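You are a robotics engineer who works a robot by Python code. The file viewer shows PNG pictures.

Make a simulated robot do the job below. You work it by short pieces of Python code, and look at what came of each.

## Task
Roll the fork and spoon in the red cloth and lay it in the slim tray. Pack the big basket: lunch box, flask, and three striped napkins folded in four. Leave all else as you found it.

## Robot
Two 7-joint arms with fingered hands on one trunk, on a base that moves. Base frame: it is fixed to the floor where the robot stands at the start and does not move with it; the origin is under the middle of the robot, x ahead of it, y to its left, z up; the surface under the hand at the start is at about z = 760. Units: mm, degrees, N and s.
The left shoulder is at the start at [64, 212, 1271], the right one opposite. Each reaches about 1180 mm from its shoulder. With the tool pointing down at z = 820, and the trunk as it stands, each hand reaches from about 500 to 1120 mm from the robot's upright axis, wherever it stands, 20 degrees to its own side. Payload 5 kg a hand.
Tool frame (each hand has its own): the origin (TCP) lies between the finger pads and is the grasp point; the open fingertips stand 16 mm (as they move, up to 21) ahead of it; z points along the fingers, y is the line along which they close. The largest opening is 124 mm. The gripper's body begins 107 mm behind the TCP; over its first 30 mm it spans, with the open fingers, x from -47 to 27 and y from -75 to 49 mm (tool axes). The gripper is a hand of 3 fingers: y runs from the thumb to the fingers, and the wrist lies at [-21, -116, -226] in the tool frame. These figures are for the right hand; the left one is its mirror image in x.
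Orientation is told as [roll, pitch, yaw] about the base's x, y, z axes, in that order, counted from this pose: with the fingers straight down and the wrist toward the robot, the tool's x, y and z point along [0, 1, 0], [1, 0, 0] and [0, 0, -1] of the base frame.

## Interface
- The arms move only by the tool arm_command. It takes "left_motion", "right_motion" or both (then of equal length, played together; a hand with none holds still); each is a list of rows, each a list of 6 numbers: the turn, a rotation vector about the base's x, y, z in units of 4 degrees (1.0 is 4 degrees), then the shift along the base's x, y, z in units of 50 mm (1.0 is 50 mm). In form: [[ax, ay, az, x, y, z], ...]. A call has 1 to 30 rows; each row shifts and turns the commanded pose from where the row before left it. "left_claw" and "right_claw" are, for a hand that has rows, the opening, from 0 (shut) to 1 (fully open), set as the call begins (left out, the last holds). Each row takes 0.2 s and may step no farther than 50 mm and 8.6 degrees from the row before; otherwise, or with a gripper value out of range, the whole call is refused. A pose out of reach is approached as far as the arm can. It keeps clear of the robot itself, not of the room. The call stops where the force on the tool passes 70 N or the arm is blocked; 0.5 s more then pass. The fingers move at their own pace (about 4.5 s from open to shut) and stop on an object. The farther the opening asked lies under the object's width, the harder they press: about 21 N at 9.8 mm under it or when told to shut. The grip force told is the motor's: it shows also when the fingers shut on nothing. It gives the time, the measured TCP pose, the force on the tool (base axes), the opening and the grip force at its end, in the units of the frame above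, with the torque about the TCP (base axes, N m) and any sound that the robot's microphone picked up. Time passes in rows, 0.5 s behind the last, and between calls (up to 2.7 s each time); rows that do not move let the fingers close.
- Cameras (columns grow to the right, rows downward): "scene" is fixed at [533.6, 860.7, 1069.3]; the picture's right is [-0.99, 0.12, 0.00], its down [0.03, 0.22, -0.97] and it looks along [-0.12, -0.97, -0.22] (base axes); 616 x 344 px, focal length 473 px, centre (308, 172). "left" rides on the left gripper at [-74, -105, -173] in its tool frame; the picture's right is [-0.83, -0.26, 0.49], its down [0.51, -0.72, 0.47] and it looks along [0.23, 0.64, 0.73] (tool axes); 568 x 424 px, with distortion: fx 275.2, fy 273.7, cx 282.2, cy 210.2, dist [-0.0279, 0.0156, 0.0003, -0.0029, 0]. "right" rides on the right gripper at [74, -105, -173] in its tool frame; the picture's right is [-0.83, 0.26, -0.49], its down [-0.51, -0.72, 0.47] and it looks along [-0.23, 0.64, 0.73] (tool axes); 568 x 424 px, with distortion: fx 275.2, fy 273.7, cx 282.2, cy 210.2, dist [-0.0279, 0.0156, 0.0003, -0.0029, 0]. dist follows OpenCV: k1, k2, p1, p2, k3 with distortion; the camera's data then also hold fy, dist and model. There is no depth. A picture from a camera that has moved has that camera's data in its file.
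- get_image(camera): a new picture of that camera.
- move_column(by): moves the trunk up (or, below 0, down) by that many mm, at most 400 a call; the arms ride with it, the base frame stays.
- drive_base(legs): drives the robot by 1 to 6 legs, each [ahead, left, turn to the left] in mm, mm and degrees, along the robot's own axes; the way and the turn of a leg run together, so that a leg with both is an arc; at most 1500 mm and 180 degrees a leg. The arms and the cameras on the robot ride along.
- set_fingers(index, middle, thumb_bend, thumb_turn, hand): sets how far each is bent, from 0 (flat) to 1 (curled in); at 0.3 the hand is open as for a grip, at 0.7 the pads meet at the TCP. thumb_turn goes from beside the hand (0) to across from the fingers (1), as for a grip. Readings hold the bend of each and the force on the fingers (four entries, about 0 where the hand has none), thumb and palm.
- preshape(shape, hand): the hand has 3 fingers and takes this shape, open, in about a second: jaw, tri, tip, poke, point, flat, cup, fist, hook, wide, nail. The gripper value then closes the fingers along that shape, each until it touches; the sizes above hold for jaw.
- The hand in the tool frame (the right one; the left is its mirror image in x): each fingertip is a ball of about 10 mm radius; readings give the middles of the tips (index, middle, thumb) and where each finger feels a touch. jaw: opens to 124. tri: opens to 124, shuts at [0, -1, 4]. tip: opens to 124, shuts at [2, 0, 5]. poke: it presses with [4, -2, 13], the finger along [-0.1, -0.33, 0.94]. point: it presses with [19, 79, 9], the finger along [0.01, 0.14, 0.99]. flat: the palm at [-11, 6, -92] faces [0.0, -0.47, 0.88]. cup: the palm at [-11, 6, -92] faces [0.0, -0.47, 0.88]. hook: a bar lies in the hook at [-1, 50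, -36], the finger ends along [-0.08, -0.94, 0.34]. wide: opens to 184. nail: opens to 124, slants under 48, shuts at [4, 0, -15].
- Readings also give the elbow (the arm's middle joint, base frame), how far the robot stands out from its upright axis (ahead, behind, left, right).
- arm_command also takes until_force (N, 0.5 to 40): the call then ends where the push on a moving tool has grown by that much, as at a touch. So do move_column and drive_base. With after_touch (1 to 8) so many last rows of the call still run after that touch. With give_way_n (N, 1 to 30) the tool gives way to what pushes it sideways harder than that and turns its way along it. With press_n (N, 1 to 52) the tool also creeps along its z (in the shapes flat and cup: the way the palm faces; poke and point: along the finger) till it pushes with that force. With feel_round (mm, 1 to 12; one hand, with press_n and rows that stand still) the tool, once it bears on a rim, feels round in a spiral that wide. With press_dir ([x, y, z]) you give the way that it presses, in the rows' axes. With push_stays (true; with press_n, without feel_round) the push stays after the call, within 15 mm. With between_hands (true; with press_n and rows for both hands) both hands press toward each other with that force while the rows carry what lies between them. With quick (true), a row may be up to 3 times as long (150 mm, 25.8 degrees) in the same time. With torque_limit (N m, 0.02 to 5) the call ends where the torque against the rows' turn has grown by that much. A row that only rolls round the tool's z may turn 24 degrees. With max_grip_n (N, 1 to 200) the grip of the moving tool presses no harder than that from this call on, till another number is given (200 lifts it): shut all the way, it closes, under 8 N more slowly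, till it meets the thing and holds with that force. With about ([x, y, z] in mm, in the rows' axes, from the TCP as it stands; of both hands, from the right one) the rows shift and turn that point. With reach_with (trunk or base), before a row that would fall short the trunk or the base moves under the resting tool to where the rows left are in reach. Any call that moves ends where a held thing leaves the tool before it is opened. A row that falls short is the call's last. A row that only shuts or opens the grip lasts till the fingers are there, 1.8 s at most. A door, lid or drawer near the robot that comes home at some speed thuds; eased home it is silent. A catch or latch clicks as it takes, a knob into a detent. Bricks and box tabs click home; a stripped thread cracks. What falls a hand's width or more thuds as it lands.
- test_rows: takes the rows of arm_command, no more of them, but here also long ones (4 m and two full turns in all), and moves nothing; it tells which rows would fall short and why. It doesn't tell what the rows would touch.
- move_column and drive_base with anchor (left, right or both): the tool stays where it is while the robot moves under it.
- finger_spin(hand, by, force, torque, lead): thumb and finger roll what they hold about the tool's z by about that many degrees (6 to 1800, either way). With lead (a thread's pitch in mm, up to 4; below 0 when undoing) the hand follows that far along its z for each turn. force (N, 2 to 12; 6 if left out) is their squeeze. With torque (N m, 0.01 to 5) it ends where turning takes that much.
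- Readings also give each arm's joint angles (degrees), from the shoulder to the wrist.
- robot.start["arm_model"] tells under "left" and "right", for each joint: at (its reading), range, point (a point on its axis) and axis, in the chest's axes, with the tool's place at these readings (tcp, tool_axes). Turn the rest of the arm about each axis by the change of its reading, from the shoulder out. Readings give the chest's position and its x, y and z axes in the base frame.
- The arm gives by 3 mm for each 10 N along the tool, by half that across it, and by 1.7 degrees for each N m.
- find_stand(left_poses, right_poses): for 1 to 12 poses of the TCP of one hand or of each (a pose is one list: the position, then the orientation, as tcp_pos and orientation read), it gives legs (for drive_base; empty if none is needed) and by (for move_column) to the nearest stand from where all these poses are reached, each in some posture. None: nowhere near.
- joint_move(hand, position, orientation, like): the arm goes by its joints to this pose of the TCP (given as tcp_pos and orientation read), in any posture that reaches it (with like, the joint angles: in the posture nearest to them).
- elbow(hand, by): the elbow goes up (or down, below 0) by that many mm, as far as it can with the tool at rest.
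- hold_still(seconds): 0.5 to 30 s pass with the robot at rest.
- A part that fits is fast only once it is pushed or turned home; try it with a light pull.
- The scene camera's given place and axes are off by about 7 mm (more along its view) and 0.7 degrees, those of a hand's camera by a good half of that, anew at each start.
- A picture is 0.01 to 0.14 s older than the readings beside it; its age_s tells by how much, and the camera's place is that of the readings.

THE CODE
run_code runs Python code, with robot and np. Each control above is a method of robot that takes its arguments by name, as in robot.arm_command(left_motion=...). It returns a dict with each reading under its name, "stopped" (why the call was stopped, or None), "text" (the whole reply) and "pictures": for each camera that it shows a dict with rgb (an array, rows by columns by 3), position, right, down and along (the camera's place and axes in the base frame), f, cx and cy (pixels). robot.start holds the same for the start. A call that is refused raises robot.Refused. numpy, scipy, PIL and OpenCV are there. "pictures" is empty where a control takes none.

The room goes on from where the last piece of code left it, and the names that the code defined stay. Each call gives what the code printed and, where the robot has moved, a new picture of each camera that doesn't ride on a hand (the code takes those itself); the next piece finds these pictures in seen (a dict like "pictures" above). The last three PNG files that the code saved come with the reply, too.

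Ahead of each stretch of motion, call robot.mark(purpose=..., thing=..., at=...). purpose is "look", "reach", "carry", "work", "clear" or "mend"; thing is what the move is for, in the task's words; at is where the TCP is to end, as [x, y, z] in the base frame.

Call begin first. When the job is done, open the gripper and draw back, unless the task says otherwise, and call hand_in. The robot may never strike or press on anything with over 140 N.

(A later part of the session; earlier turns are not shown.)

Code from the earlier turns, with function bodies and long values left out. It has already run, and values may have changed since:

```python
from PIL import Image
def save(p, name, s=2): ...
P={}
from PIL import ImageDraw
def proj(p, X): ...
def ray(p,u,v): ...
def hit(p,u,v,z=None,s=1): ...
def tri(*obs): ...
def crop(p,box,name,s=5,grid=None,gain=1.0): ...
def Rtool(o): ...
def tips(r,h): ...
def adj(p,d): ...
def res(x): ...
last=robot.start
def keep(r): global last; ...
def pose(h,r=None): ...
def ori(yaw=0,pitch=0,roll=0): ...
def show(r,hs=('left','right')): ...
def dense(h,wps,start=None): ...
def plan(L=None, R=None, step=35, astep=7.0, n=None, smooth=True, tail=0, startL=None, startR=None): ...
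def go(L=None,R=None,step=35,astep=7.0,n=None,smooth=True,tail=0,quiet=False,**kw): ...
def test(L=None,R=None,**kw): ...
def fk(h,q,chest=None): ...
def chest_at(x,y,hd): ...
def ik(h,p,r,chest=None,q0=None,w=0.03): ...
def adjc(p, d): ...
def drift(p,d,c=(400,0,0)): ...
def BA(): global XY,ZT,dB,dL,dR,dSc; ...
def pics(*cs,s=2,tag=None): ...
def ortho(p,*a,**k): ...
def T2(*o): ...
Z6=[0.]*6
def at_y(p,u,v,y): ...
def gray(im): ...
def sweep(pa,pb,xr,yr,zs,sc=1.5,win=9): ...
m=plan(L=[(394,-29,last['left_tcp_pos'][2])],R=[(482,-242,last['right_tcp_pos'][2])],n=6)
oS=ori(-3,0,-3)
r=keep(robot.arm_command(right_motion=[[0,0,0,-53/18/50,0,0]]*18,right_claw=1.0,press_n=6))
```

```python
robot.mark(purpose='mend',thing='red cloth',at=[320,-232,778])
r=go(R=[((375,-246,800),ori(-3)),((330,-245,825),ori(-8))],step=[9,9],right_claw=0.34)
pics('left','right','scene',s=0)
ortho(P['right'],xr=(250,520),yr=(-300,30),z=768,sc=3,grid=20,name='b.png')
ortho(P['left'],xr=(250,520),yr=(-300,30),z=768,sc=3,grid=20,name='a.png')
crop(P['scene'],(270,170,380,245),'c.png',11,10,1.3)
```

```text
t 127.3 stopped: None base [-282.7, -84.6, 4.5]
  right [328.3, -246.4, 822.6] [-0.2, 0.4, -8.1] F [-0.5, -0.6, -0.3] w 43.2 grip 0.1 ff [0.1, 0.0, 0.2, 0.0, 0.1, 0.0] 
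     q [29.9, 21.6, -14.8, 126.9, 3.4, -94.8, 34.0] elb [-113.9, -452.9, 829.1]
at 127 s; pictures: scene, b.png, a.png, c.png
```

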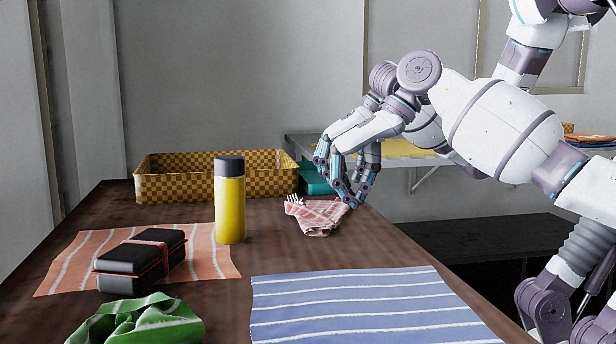

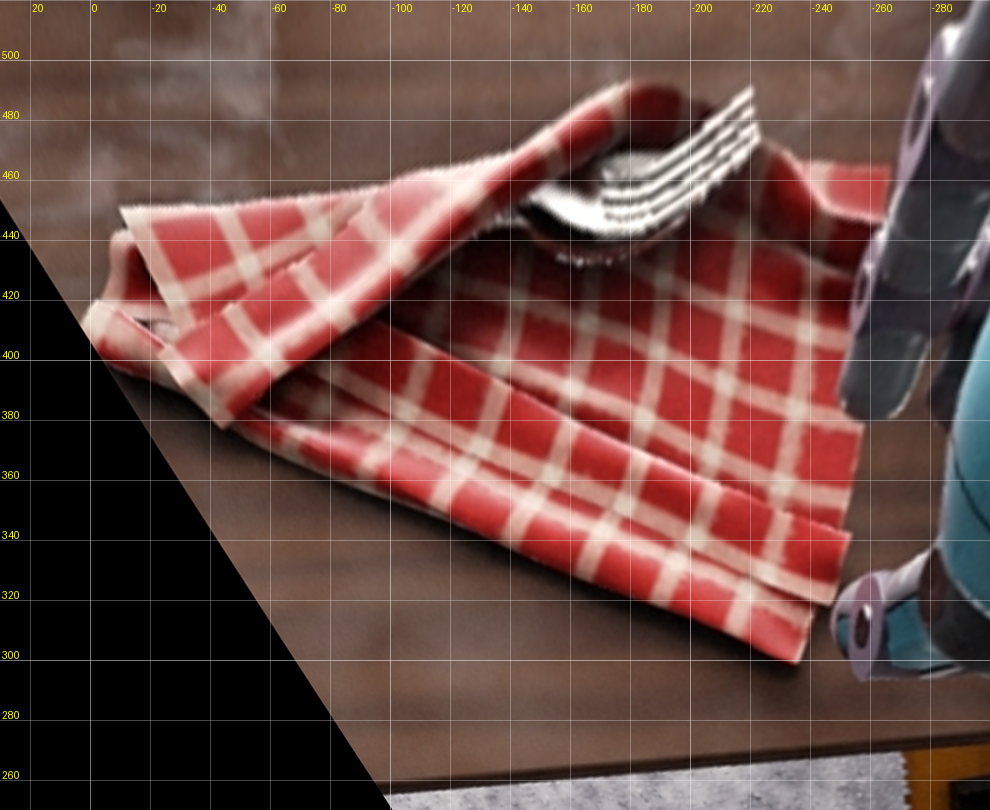

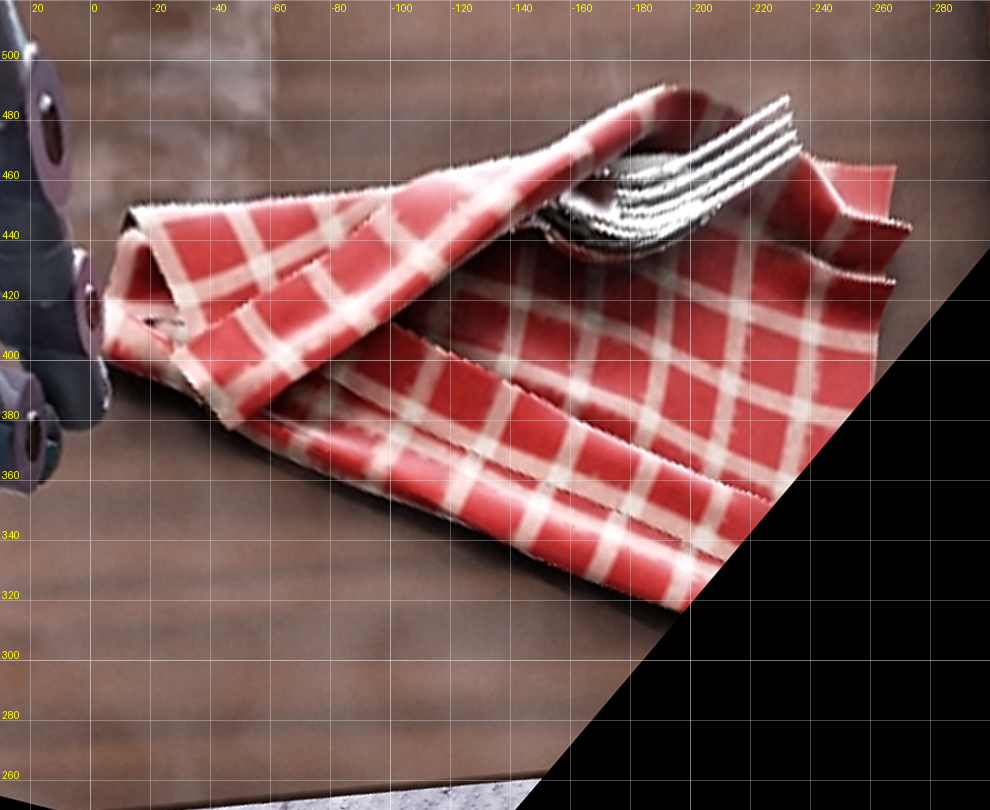

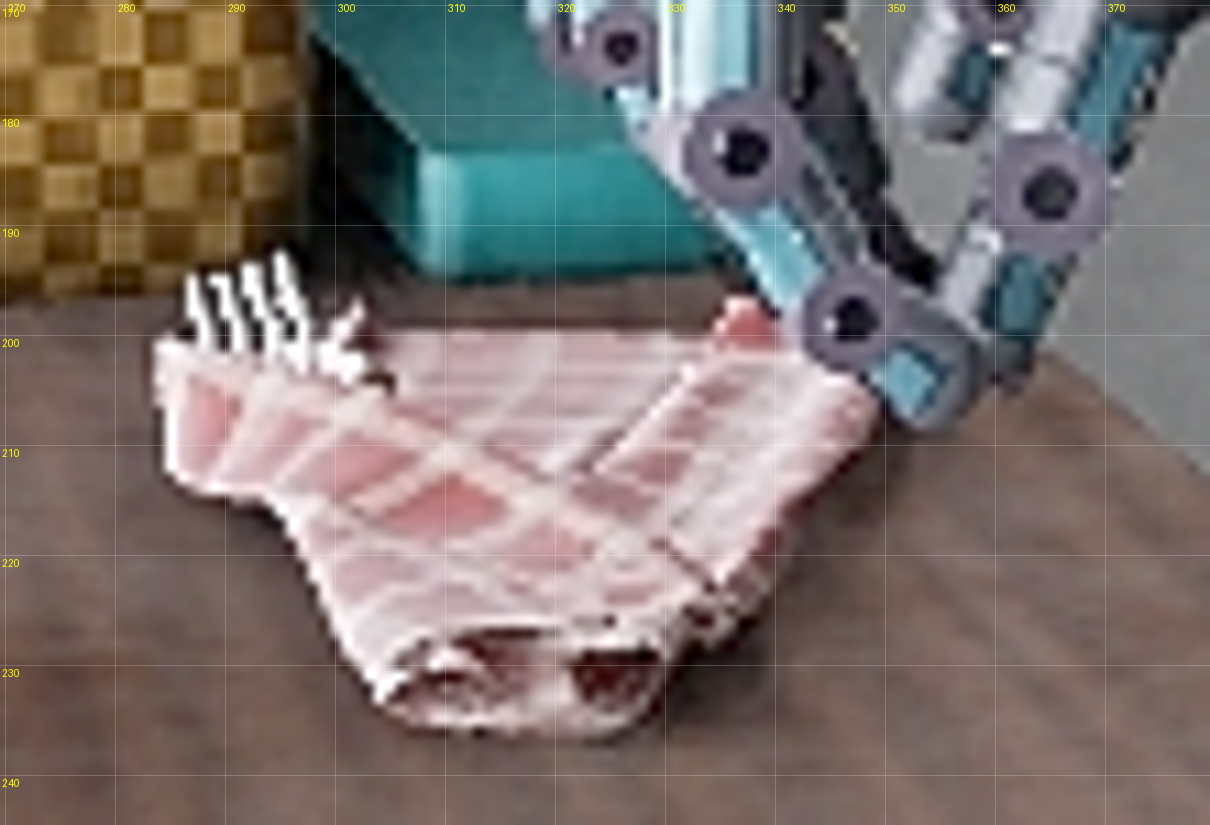

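```python
import inspect
pics('left','right','scene',s=2)
print(last['text'])
```

```text
clock: 127.3
left_tcp_pos: [349.5, -5.0, 837.3]
left_orientation: [-0.1, -0.1, 0.4]
left_contact_force: [-0.4, -0.1, 0.1]
left_ft_torque: [0.0, -0.06, 0.01]
left_width: 0.0
left_finger_force: 3.2
left_shape: jaw
left_bend: [0.7, 0.71, 0.71, 1.0]
left_finger forces: [0.1, 0.0, 0.1, 0.0, 0.1, 0.0]
left_fingertips: [[-10.0, 5.8, 5.2], [16.4, 6.4, 5.0], [1.6, -6.0, 2.2]]
left_joint angles: [47.1, 20.5, -38.2, 119.0, 8.6, -93.3, 39.7]
left_elbow: [-49.0, 292.0, 863.0]
right_tcp_pos: [328.3, -246.4, 822.6]
right_orientation: [-0.2, 0.4, -8.1]
right_contact_force: [-0.5, -0.6, -0.3]
right_ft_torque: [0.07, -0.08, 0.04]
right_width: 43.2
right_finger_force: 0.1
right_shape: jaw
right_bend: [0.57, 0.56, 0.56, 1.0]
right_finger forces: [0.1, 0.0, 0.2, 0.0, 0.1, 0.0]
right_fingertips: [[9.1, 30.2, 4.8], [-15.8, 30.8, 5.5], [-0.9, -31.2, 1.6]]
right_joint angles: [29.9, 21.6, -14.8, 126.9, 3.4, -94.8, 34.0]
right_elbow: [-113.9, -452.9, 829.1]
right joints allow a turn about the tool's z of: [70.0, -250.0]
trunk travel left (down, up): [-463.0, 100.0]
robot x, y, heading: [-282.7, -84.6, 4.5]
stands out: [700.0, 260.0, 450.0, 460.0]
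chest position: [-241.5, -82.7, 1279.7]
chest axes: [[0.9087, 0.0722, -0.4111], [-0.0792, 0.9969, 0.0], [0.4098, 0.0326, 0.9116]]
at 127 s; pictures: left.png, right.png, scene.png
```

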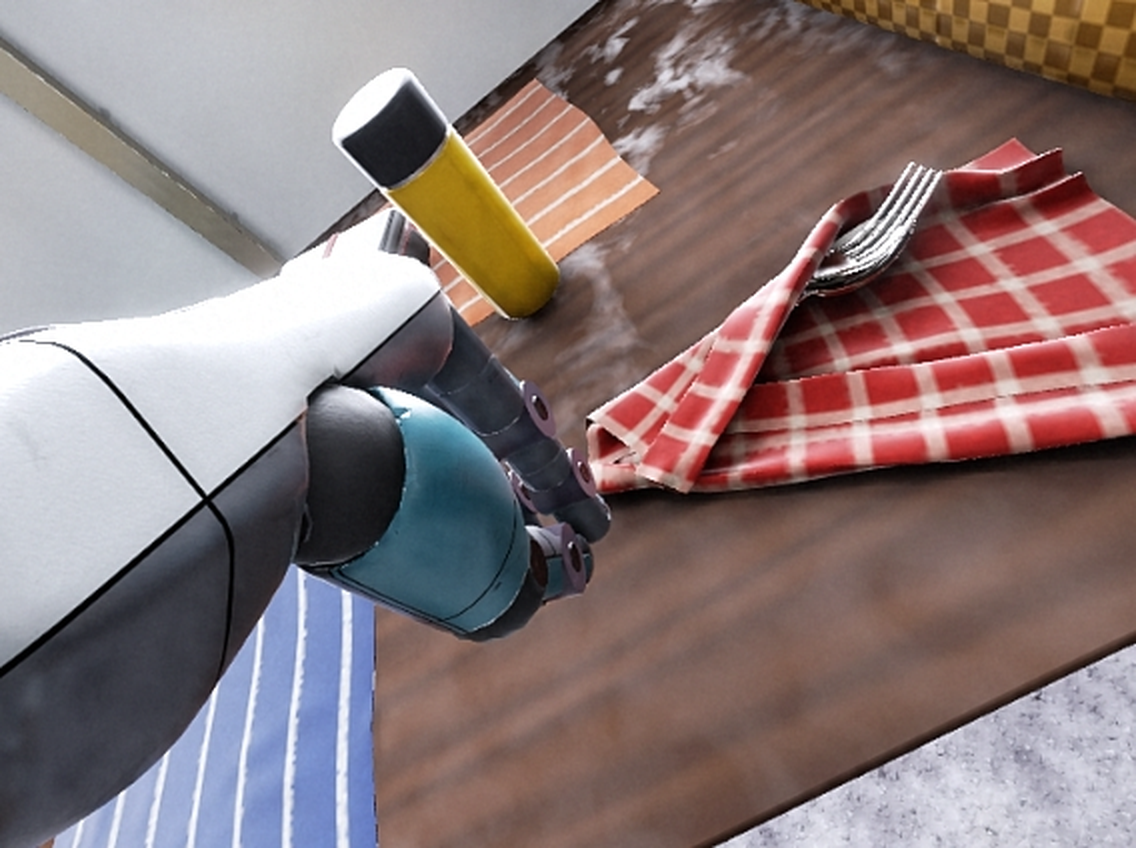

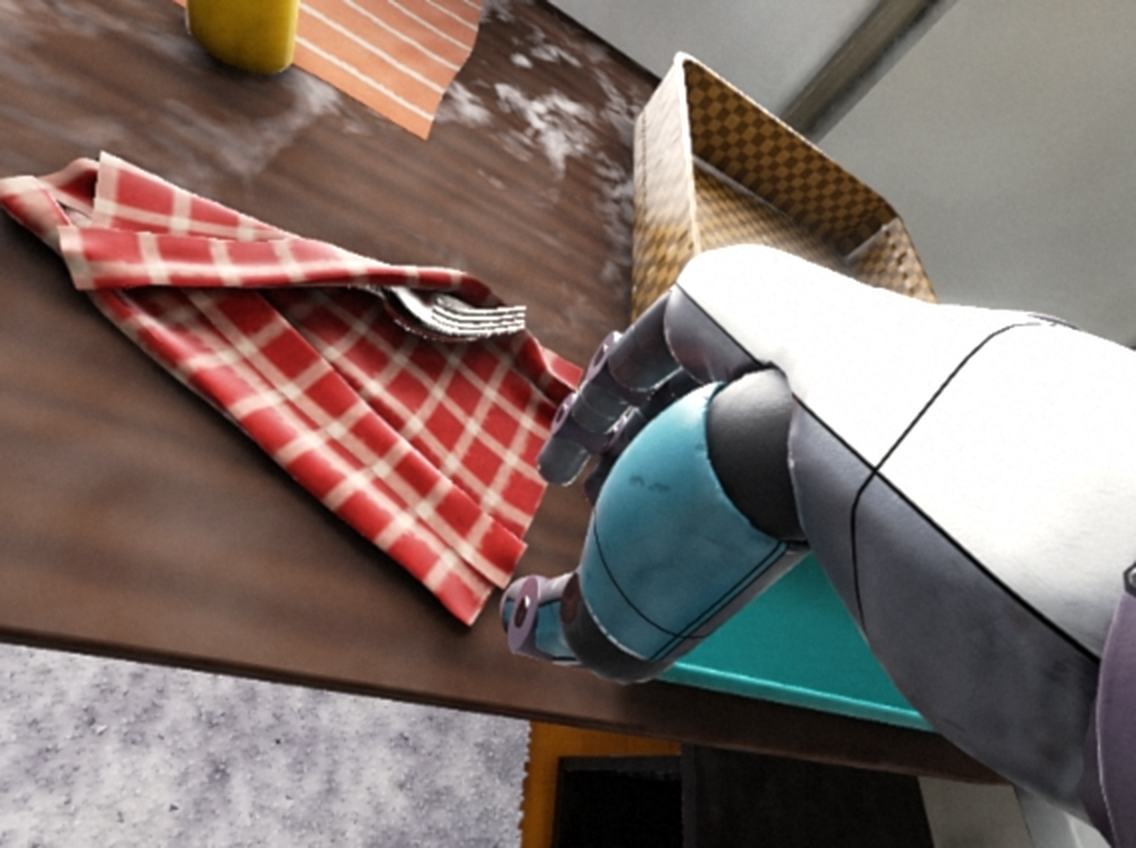

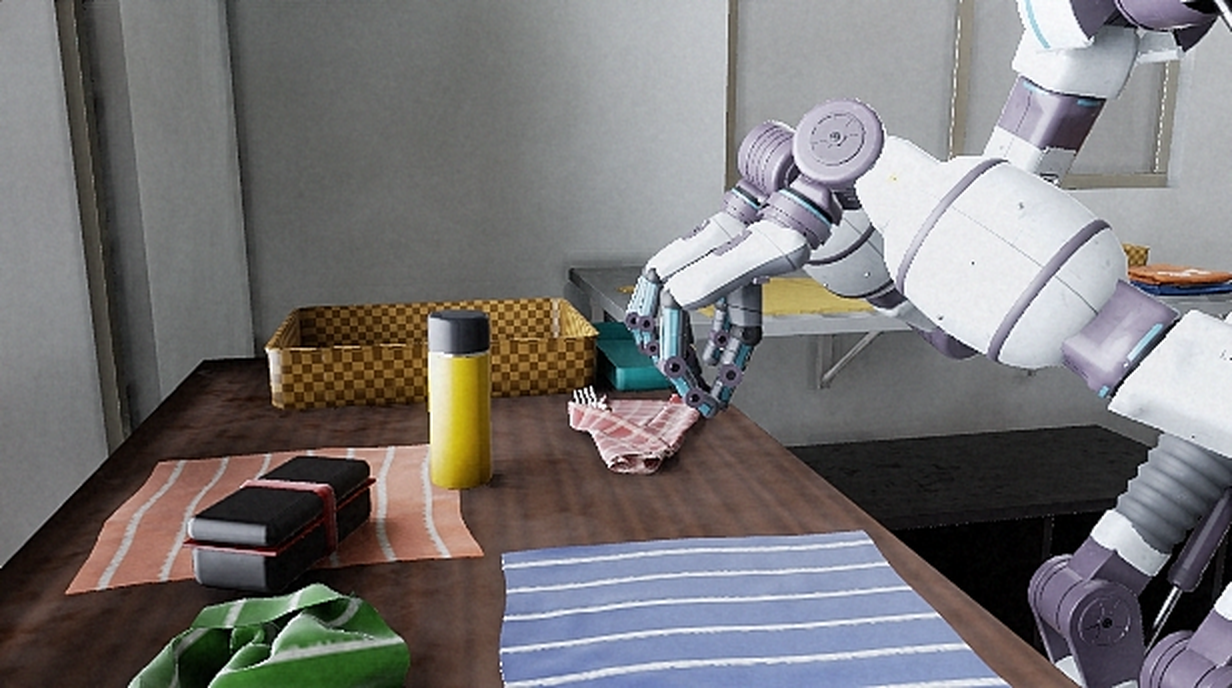

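```python
ortho(P['right'],(270,520),(-310,40),766,3,20,'oR.png')
ortho(P['left'],(270,520),(-310,40),766,3,20,'oL.png')
crop(P['right'],(0,60,140,170),'c1.png',8)
```

```text
at 127 s; pictures: oR.png, oL.png, c1.png
```

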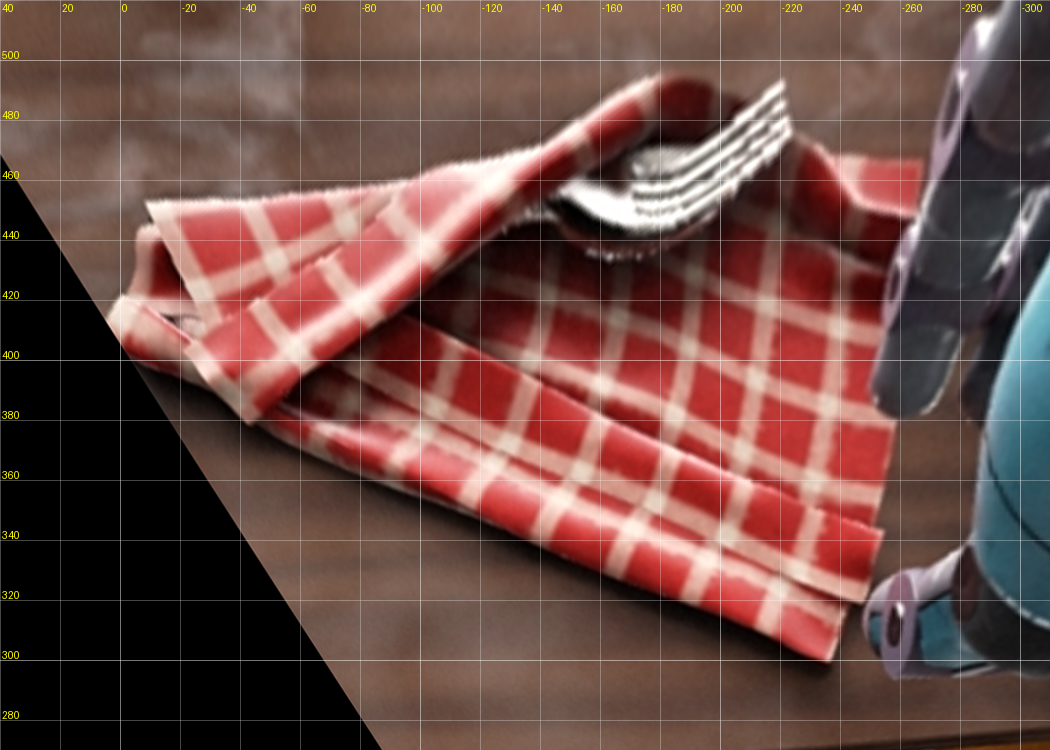

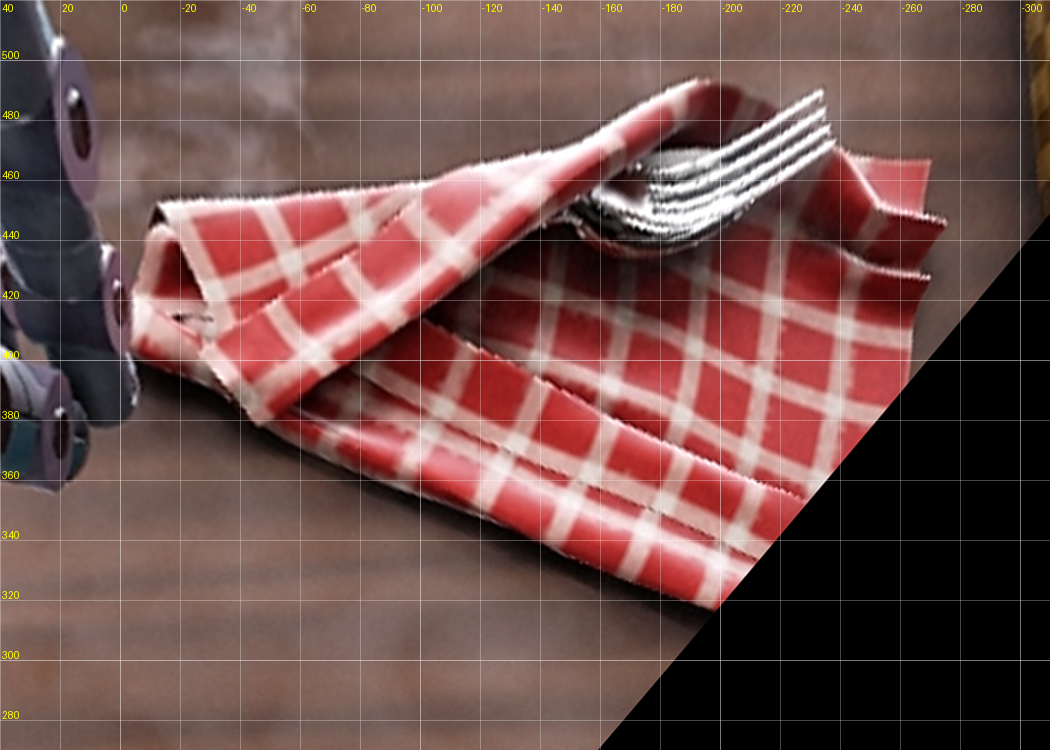

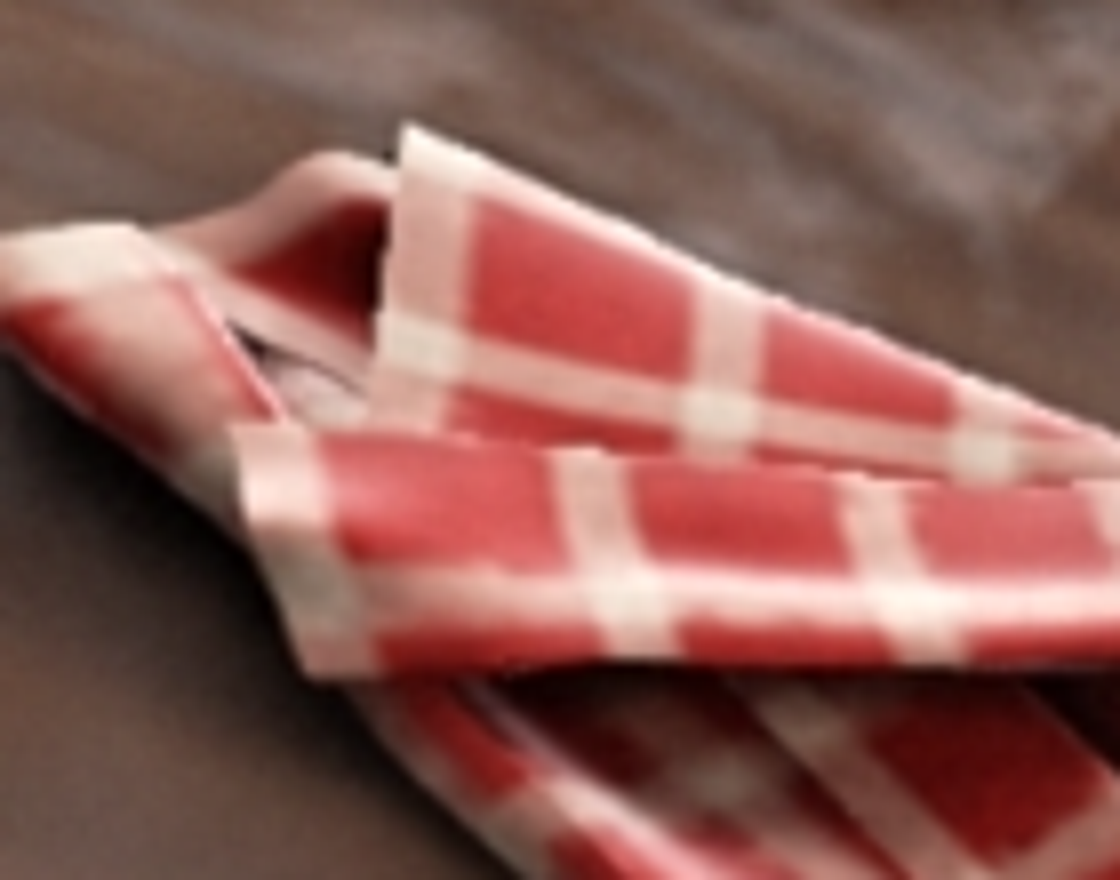

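```python
def orr(yaw=0,pitch=0,roll=0):
    # yaw about base z applied after pitch/roll in the hand's own heading
    return ori(yaw,pitch,roll)
for yl,yr,rl in ((-40,-5,0),(-45,0,0),(-35,-10,10),(-30,-15,14)):
    print(yl,yr,rl)
    test(L=[((357,-90,835),ori(yl,0,-rl)),((359,-112,783),ori(yl,0,-rl)),((469,-155,905),ori(yl,0,-rl))],
         R=[((316,-225,820),ori(yr,0,rl)),((314,-217,779),ori(yr,0,rl)),((424,-260,900),ori(yr,0,rl))])
```

```text
-40 -5 0
19 rows: every row is in reach
left fingertips at the last pose, as now bent (base frame): [[468.0, -166.0, 900.0], [484.0, -147.0, 900.0], [466.0, -150.0, 903.0]]
right fingertips at the last pose, as now bent (base frame): [[455.0, -253.0, 894.0], [454.0, -277.0, 894.0], [394.0, -257.0, 896.0]]
-45 0 0
20 rows: every row is in reach
left fingertips at the last pose, as now bent (base frame): [[467.0, -167.0, 900.0], [485.0, -148.0, 900.0], [467.0, -150.0, 903.0]]
right fingertips at the last pose, as now bent (base frame): [[455.0, -251.0, 894.0], [456.0, -275.0, 894.0], [394.0, -260.0, 896.0]]
-35 -10 10
18 rows: every row is in reach
left fingertips at the last pose, as now bent (base frame): [[468.0, -167.0, 902.0], [483.0, -146.0, 897.0], [466.0, -150.0, 903.0]]
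right fingertips at the last pose, as now bent (base frame): [[456.0, -255.0, 895.0], [453.0, -278.0, 891.0], [394.0, -254.0, 896.0]]
-30 -15 14
18 rows: every row is in reach
left fingertips at the last pose, as now bent (base frame): [[469.0, -168.0, 902.0], [482.0, -146.0, 896.0], [465.0, -151.0, 902.0]]
right fingertips at the last pose, as now bent (base frame): [[456.0, -257.0, 896.0], [451.0, -280.0, 891.0], [395.0, -251.0, 896.0]]
at 127 s; pictures: scene
```

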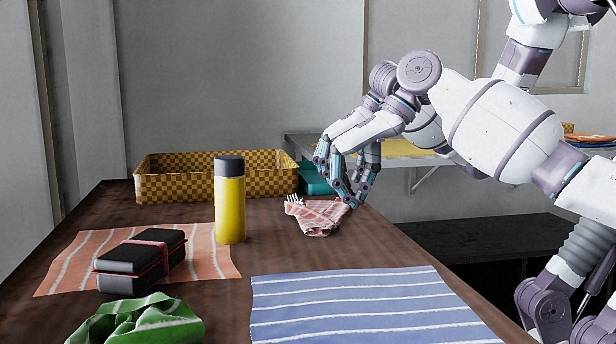

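```python
oL=ori(-38,-8,-7); oR=ori(-8,-8,7)
robot.mark(purpose='mend',thing='red cloth',at=[316,-215,805])
r=go(L=[((352,-65,835),ori(-24,-5,-4)),((358,-110,812),oL)],R=[((320,-230,818),ori(-8,-5,4)),((316,-215,806),oR)],step=22,astep=6,left_claw=0.33,right_claw=0.33,tail=2)
print(tips(r,'left').round(0),tips(r,'right').round(0))
pics('left','right','scene',s=2)
```

```text
t 129.1 stopped: None base [-282.6, -84.6, 4.5]
  left [358.8, -109.5, 811.7] [-6.7, -8.0, -38.3] F [-0.2, -0.1, -0.3] w 42.1 grip 0.1 ff [0.0, 0.1, 0.1, 0.1, 0.1, 0.1] 
     q [50.2, 22.4, -42.6, 110.4, 35.9, -66.4, 9.8] elb [-31.9, 307.2, 876.9]
  right [316.5, -214.1, 805.0] [7.2, -7.5, -8.1] F [-0.6, -0.7, -0.5] w 41.3 grip 0.0 ff [0.1, 0.0, 0.0, 0.0, 0.0, 0.0] 
     q [22.0, 20.0, -14.9, 129.5, -0.9, -80.5, 38.2] elb [-177.1, -445.0, 818.1]
[[ 377. -135.  812.]
 [ 392. -116.  810.]
 [ 335.  -90.  804.]] [[ 348. -209.  805.]
 [ 344. -232.  802.]
 [ 287. -209.  796.]]
at 130 s; pictures: scene, left.png, right.png, scene.png
```

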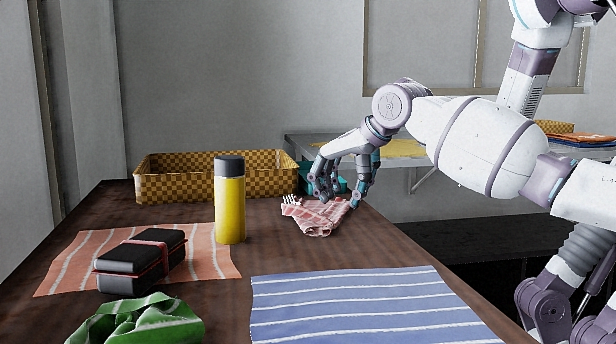

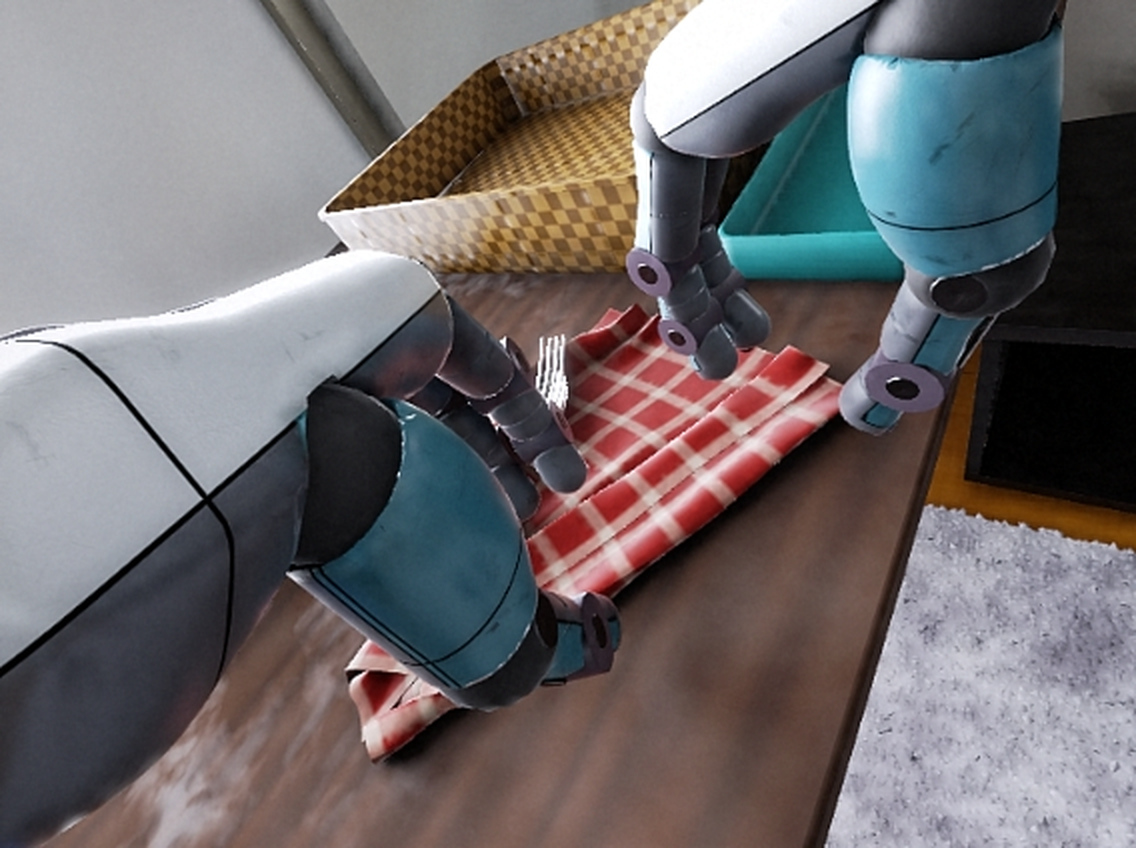

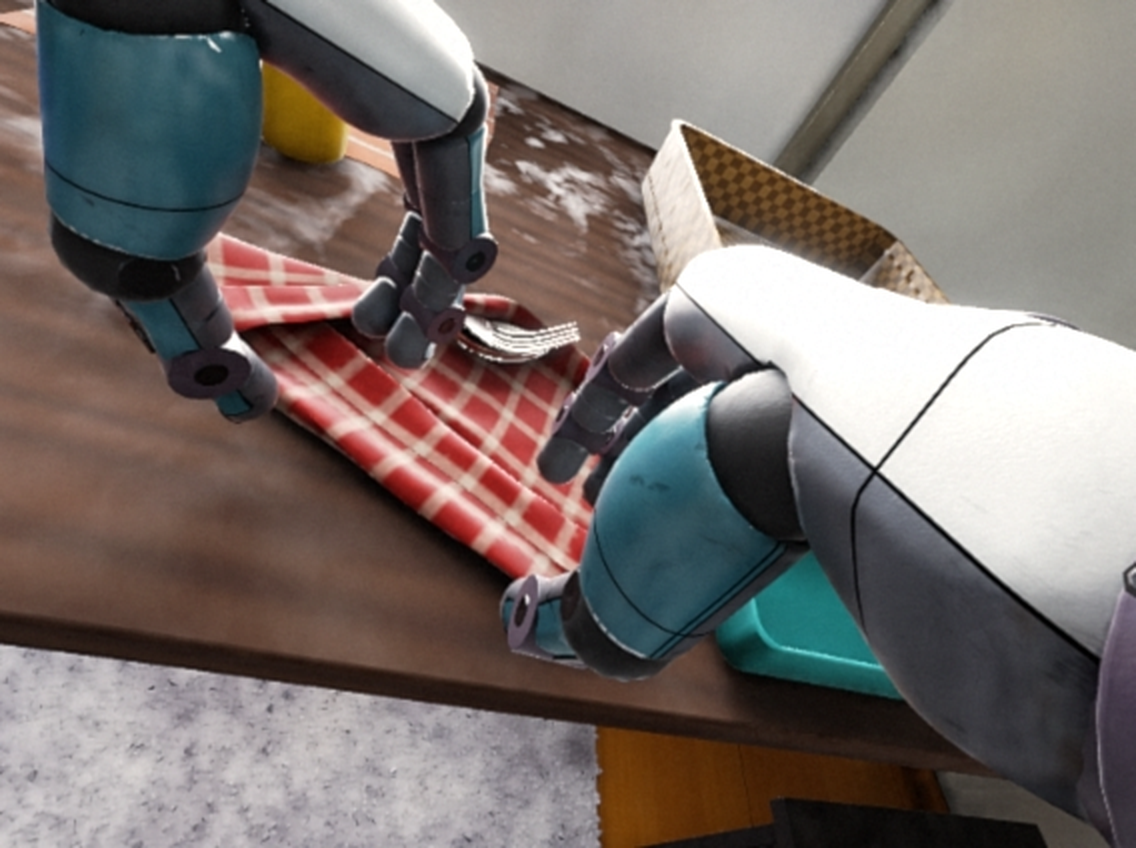

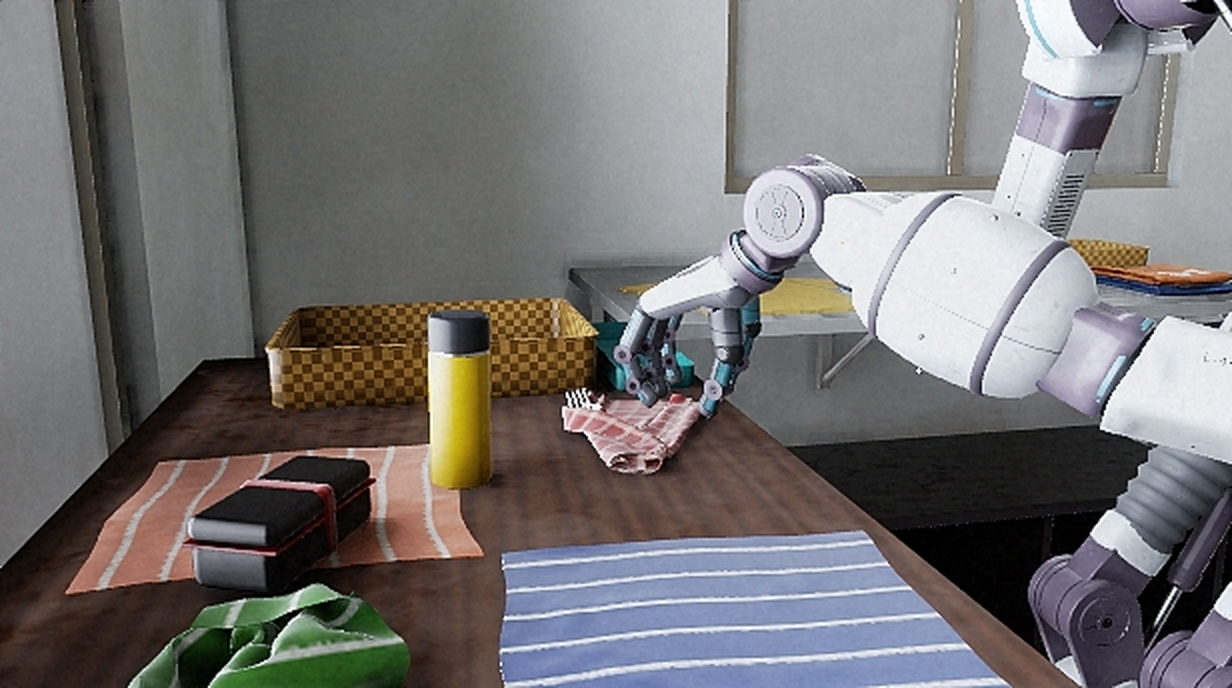

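```python
def ov(p,xr,yr,z,sc,name,pts=(),grid=20):
    ortho(p,xr,yr,z,sc,grid,name)
    im=Image.open(name).convert('RGB'); D=ImageDraw.Draw(im)
    for q in pts:
        u=(yr[1]-q[1])*sc; v=(xr[1]-q[0])*sc; rr=10*sc
        D.ellipse([u-rr,v-rr,u+rr,v+rr],outline=(0,255,0),width=2)
    im.save(name)
T=np.r_[tips(last,'left'),tips(last,'right')]
ov(P['right'],(260,520),(-310,40),768,3,'oR.png',T)
ov(P['left'],(260,520),(-310,40),768,3,'oL.png',T)
crop(P['left'],(160,300,250,390),'c1.png',10)
```

```text
at 130 s; pictures: oR.png, oL.png, c1.png
```

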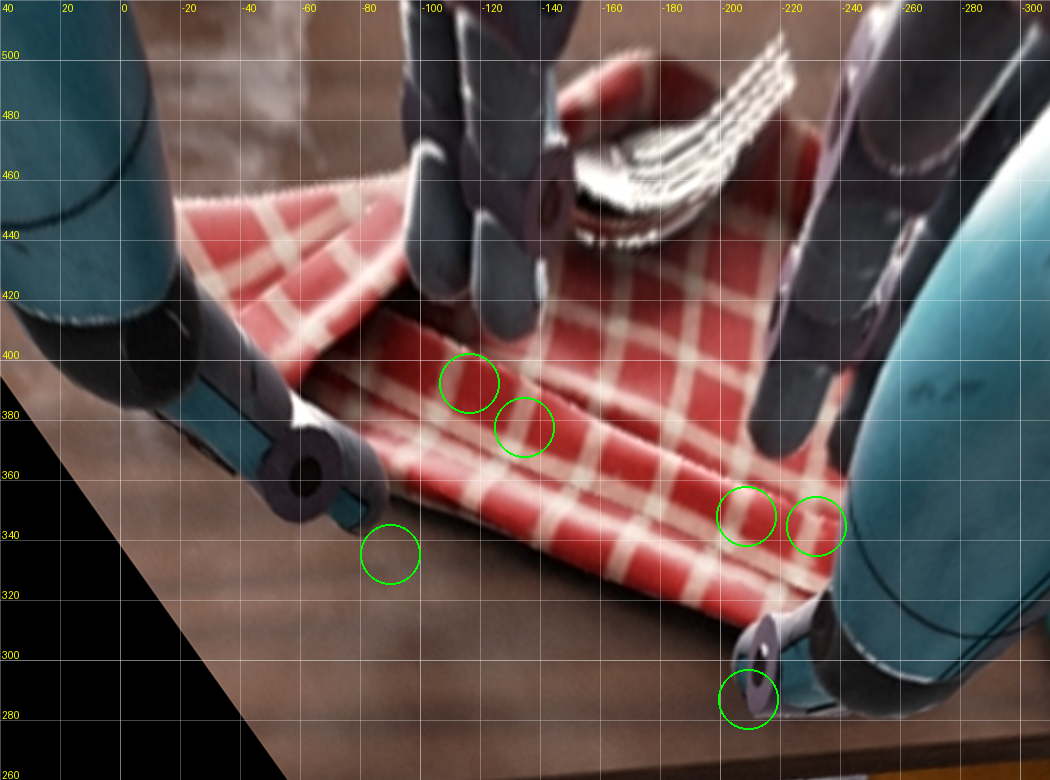

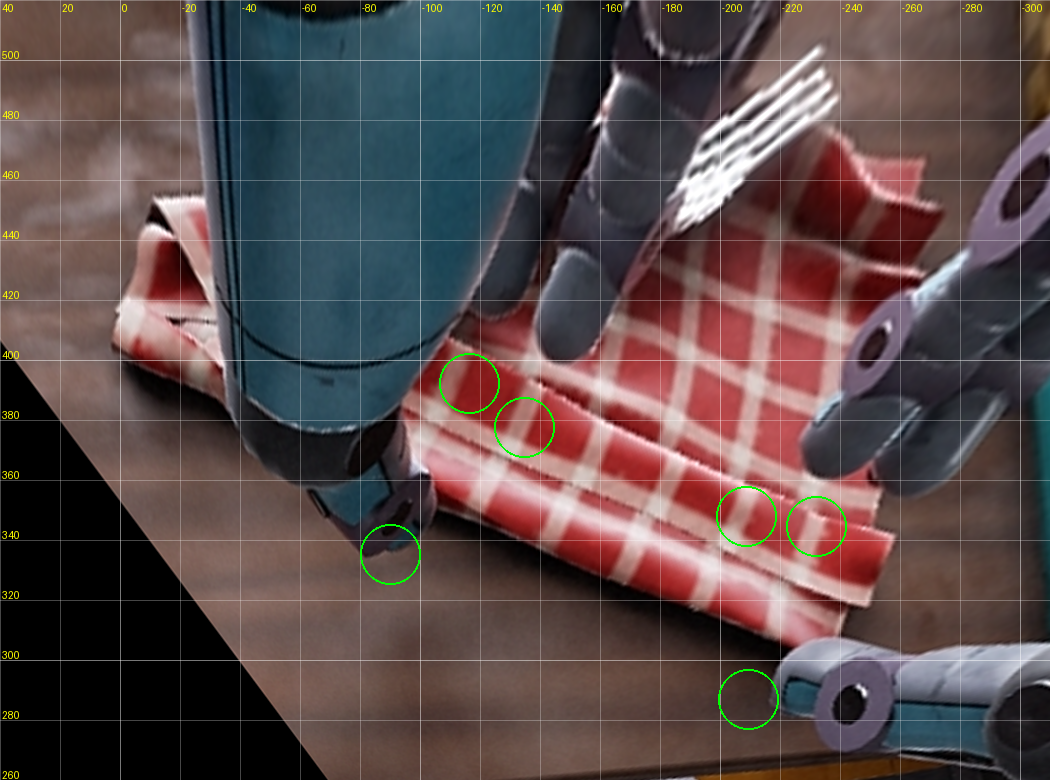

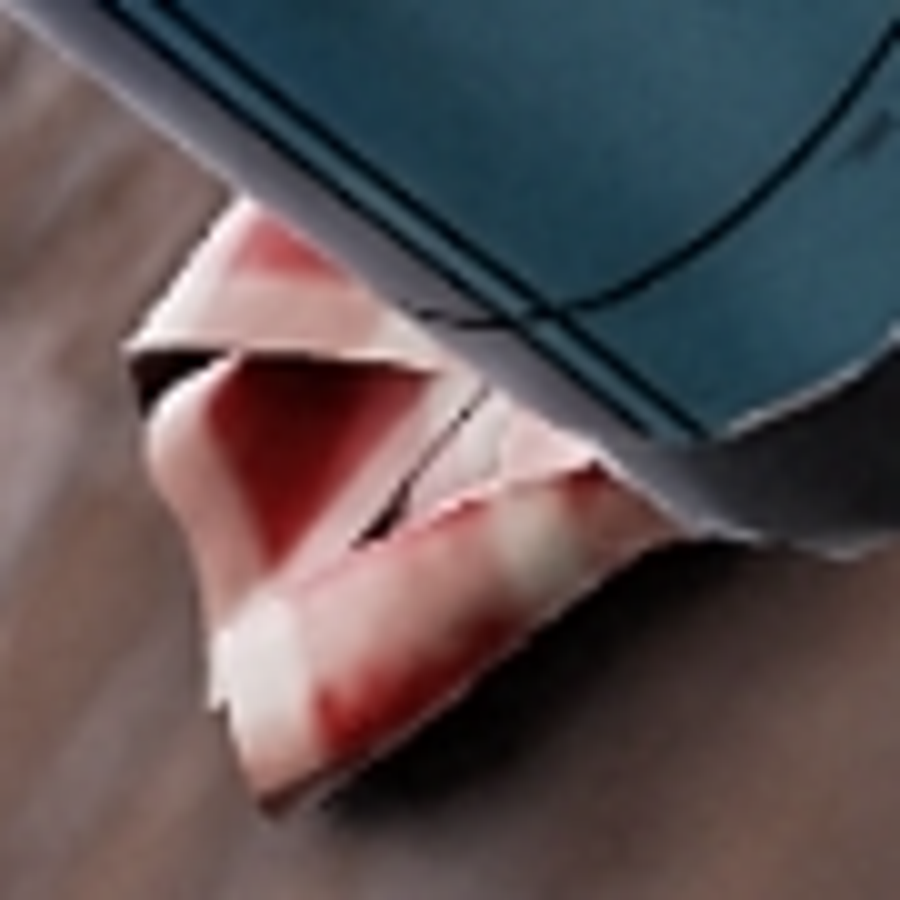

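```python
robot.mark(purpose='mend',thing='red cloth',at=[312,-211,781])
r=go(L=[((353,-107,785.5),oL)],R=[((312,-211,783),oR)],step=12,quiet=True)
r=keep(robot.arm_command(left_motion=[Z6]*2,right_motion=[Z6]*2,press_n=7)); show(r)
r=keep(robot.arm_command(left_motion=[Z6]*8,right_motion=[Z6]*8,left_claw=0,right_claw=0,press_n=7)); show(r)
pics('left','right','scene',s=2)
```

```text
t 132.2 stopped: None base [-282.7, -84.6, 4.6]
  left [352.4, -107.8, 784.6] [-6.8, -7.8, -37.8] F [-0.5, 2.8, 9.0] w 42.4 grip 0.0 ff [0.0, 0.1, 0.0, 0.0, 9.8, 0.1] 
     q [48.1, 22.6, -43.0, 109.1, 34.5, -64.0, 9.3] elb [-47.0, 307.0, 869.9]
  right [311.8, -210.7, 780.7] [7.1, -8.3, -8.1] F [-1.6, -0.3, 5.3] w 42.1 grip 0.0 ff [0.0, 0.1, 0.1, 0.1, 5.6, 0.0] 
     q [19.9, 20.2, -16.0, 127.8, -3.0, -76.4, 39.4] elb [-194.1, -448.0, 818.0]
t 135.6 stopped: None base [-282.6, -84.6, 4.5]
  left [352.8, -109.5, 781.6] [-7.1, -8.4, -37.8] F [0.5, -2.6, 7.1] w 0.0 grip 21.3 ff [0.0, 0.1, 0.1, 0.1, 0.1, 0.0] 
     q [47.8, 22.6, -43.0, 108.9, 34.6, -63.0, 9.0] elb [-48.8, 307.1, 868.9]
  right [312.8, -210.0, 778.1] [7.2, -8.7, -8.1] F [0.6, 2.0, 7.7] w 0.0 grip 21.2 ff [0.0, 0.0, 0.1, 0.1, 0.0, 0.1] 
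     q [19.7, 20.1, -16.1, 127.5, -3.4, -75.5, 39.6] elb [-195.9, -447.1, 817.9]
at 136 s; pictures: scene, left.png, right.png, scene.png
```

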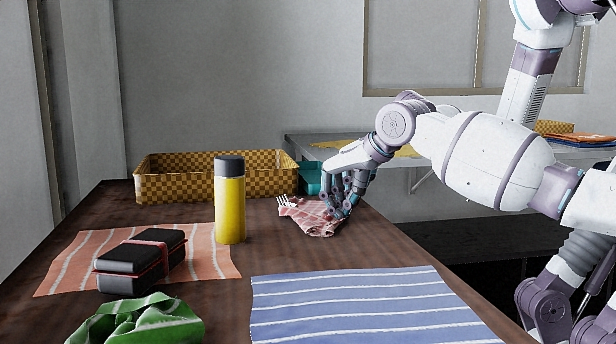

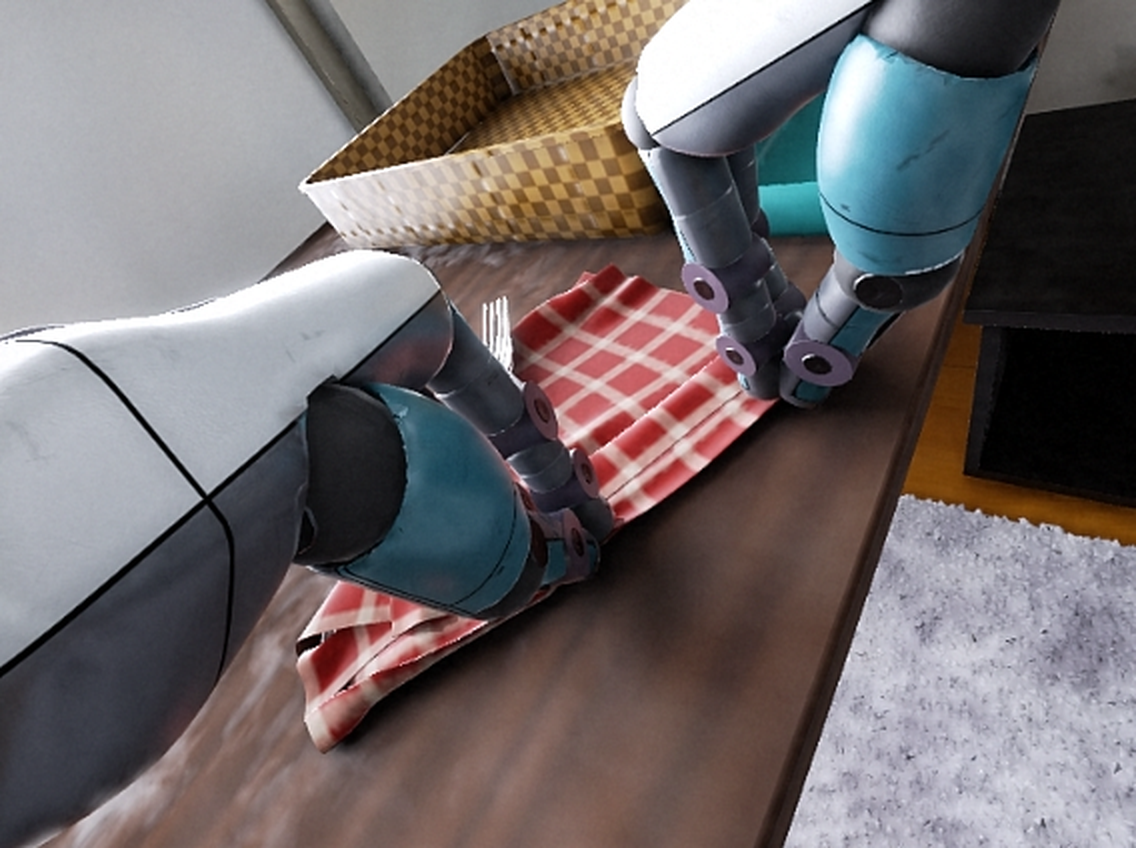

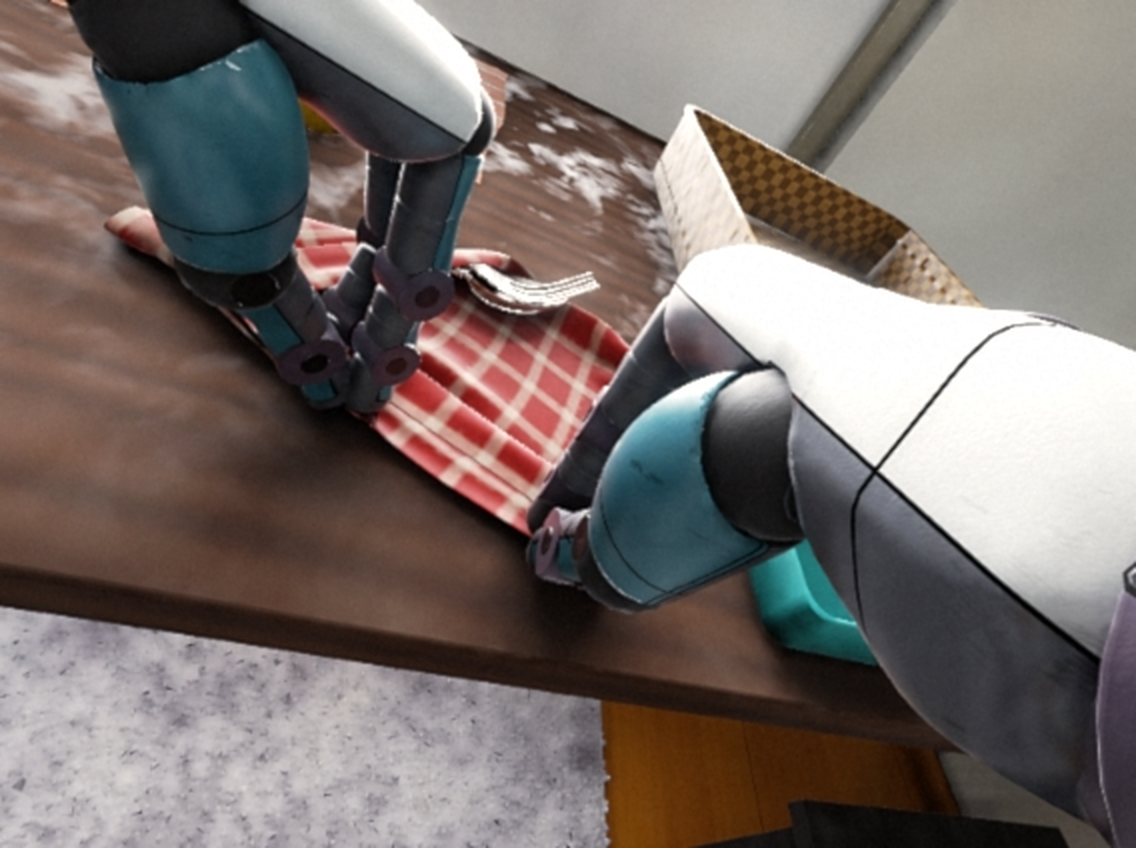

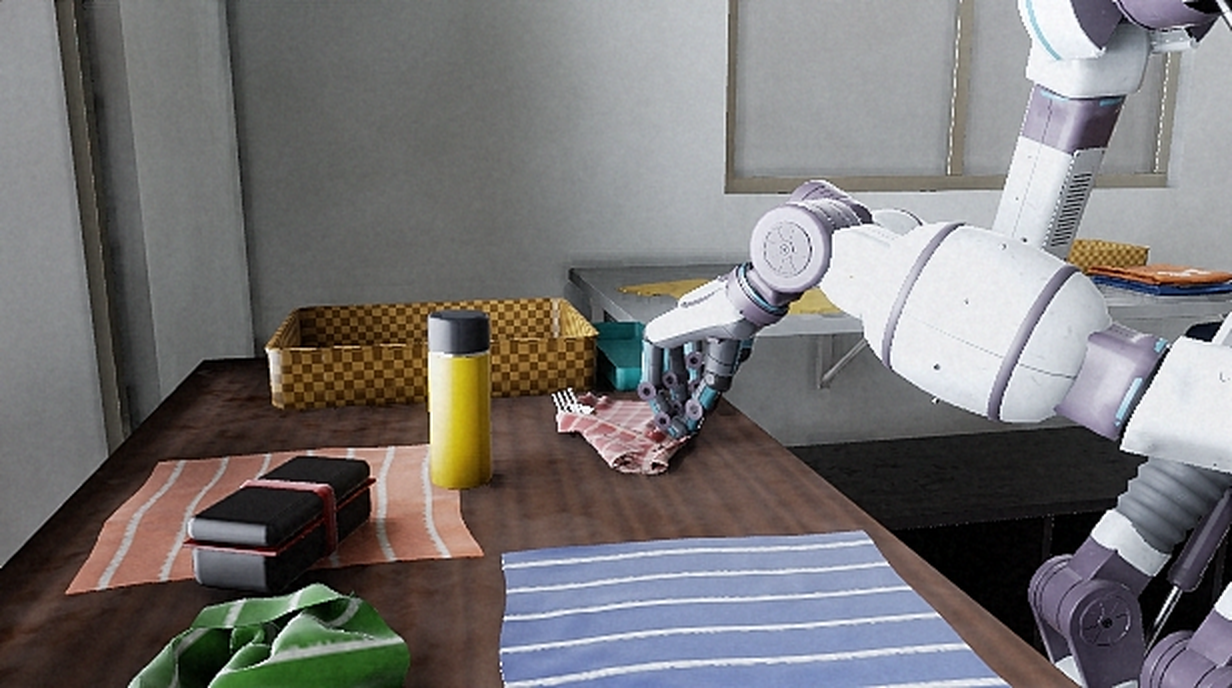

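```python
robot.mark(purpose='mend',thing='red cloth',at=[318,-212,812])
r=go(L=[(359,-112,816)],R=[(319,-212,812)],step=12,tail=1)
pics('left','right','scene',s=2)
```

```text
t 137.6 stopped: None base [-282.7, -84.6, 4.5]
  left [359.0, -111.6, 812.6] [-7.1, -8.1, -37.7] F [-0.2, 0.1, -0.6] w 0.0 grip 6.9 ff [0.0, 0.0, 0.0, 0.1, 0.0, 0.0] 
     q [50.0, 22.1, -42.3, 110.3, 35.6, -66.5, 10.3] elb [-33.0, 304.0, 876.1]
  right [319.4, -212.3, 808.9] [7.1, -8.5, -8.1] F [-0.4, -0.8, -0.2] w 0.0 grip 7.2 ff [0.1, 0.0, 0.1, 0.0, 0.0, 0.0] 
     q [22.2, 20.0, -15.4, 129.5, -1.7, -80.0, 38.4] elb [-176.0, -445.0, 817.9]
at 139 s; pictures: scene, left.png, right.png, scene.png
```

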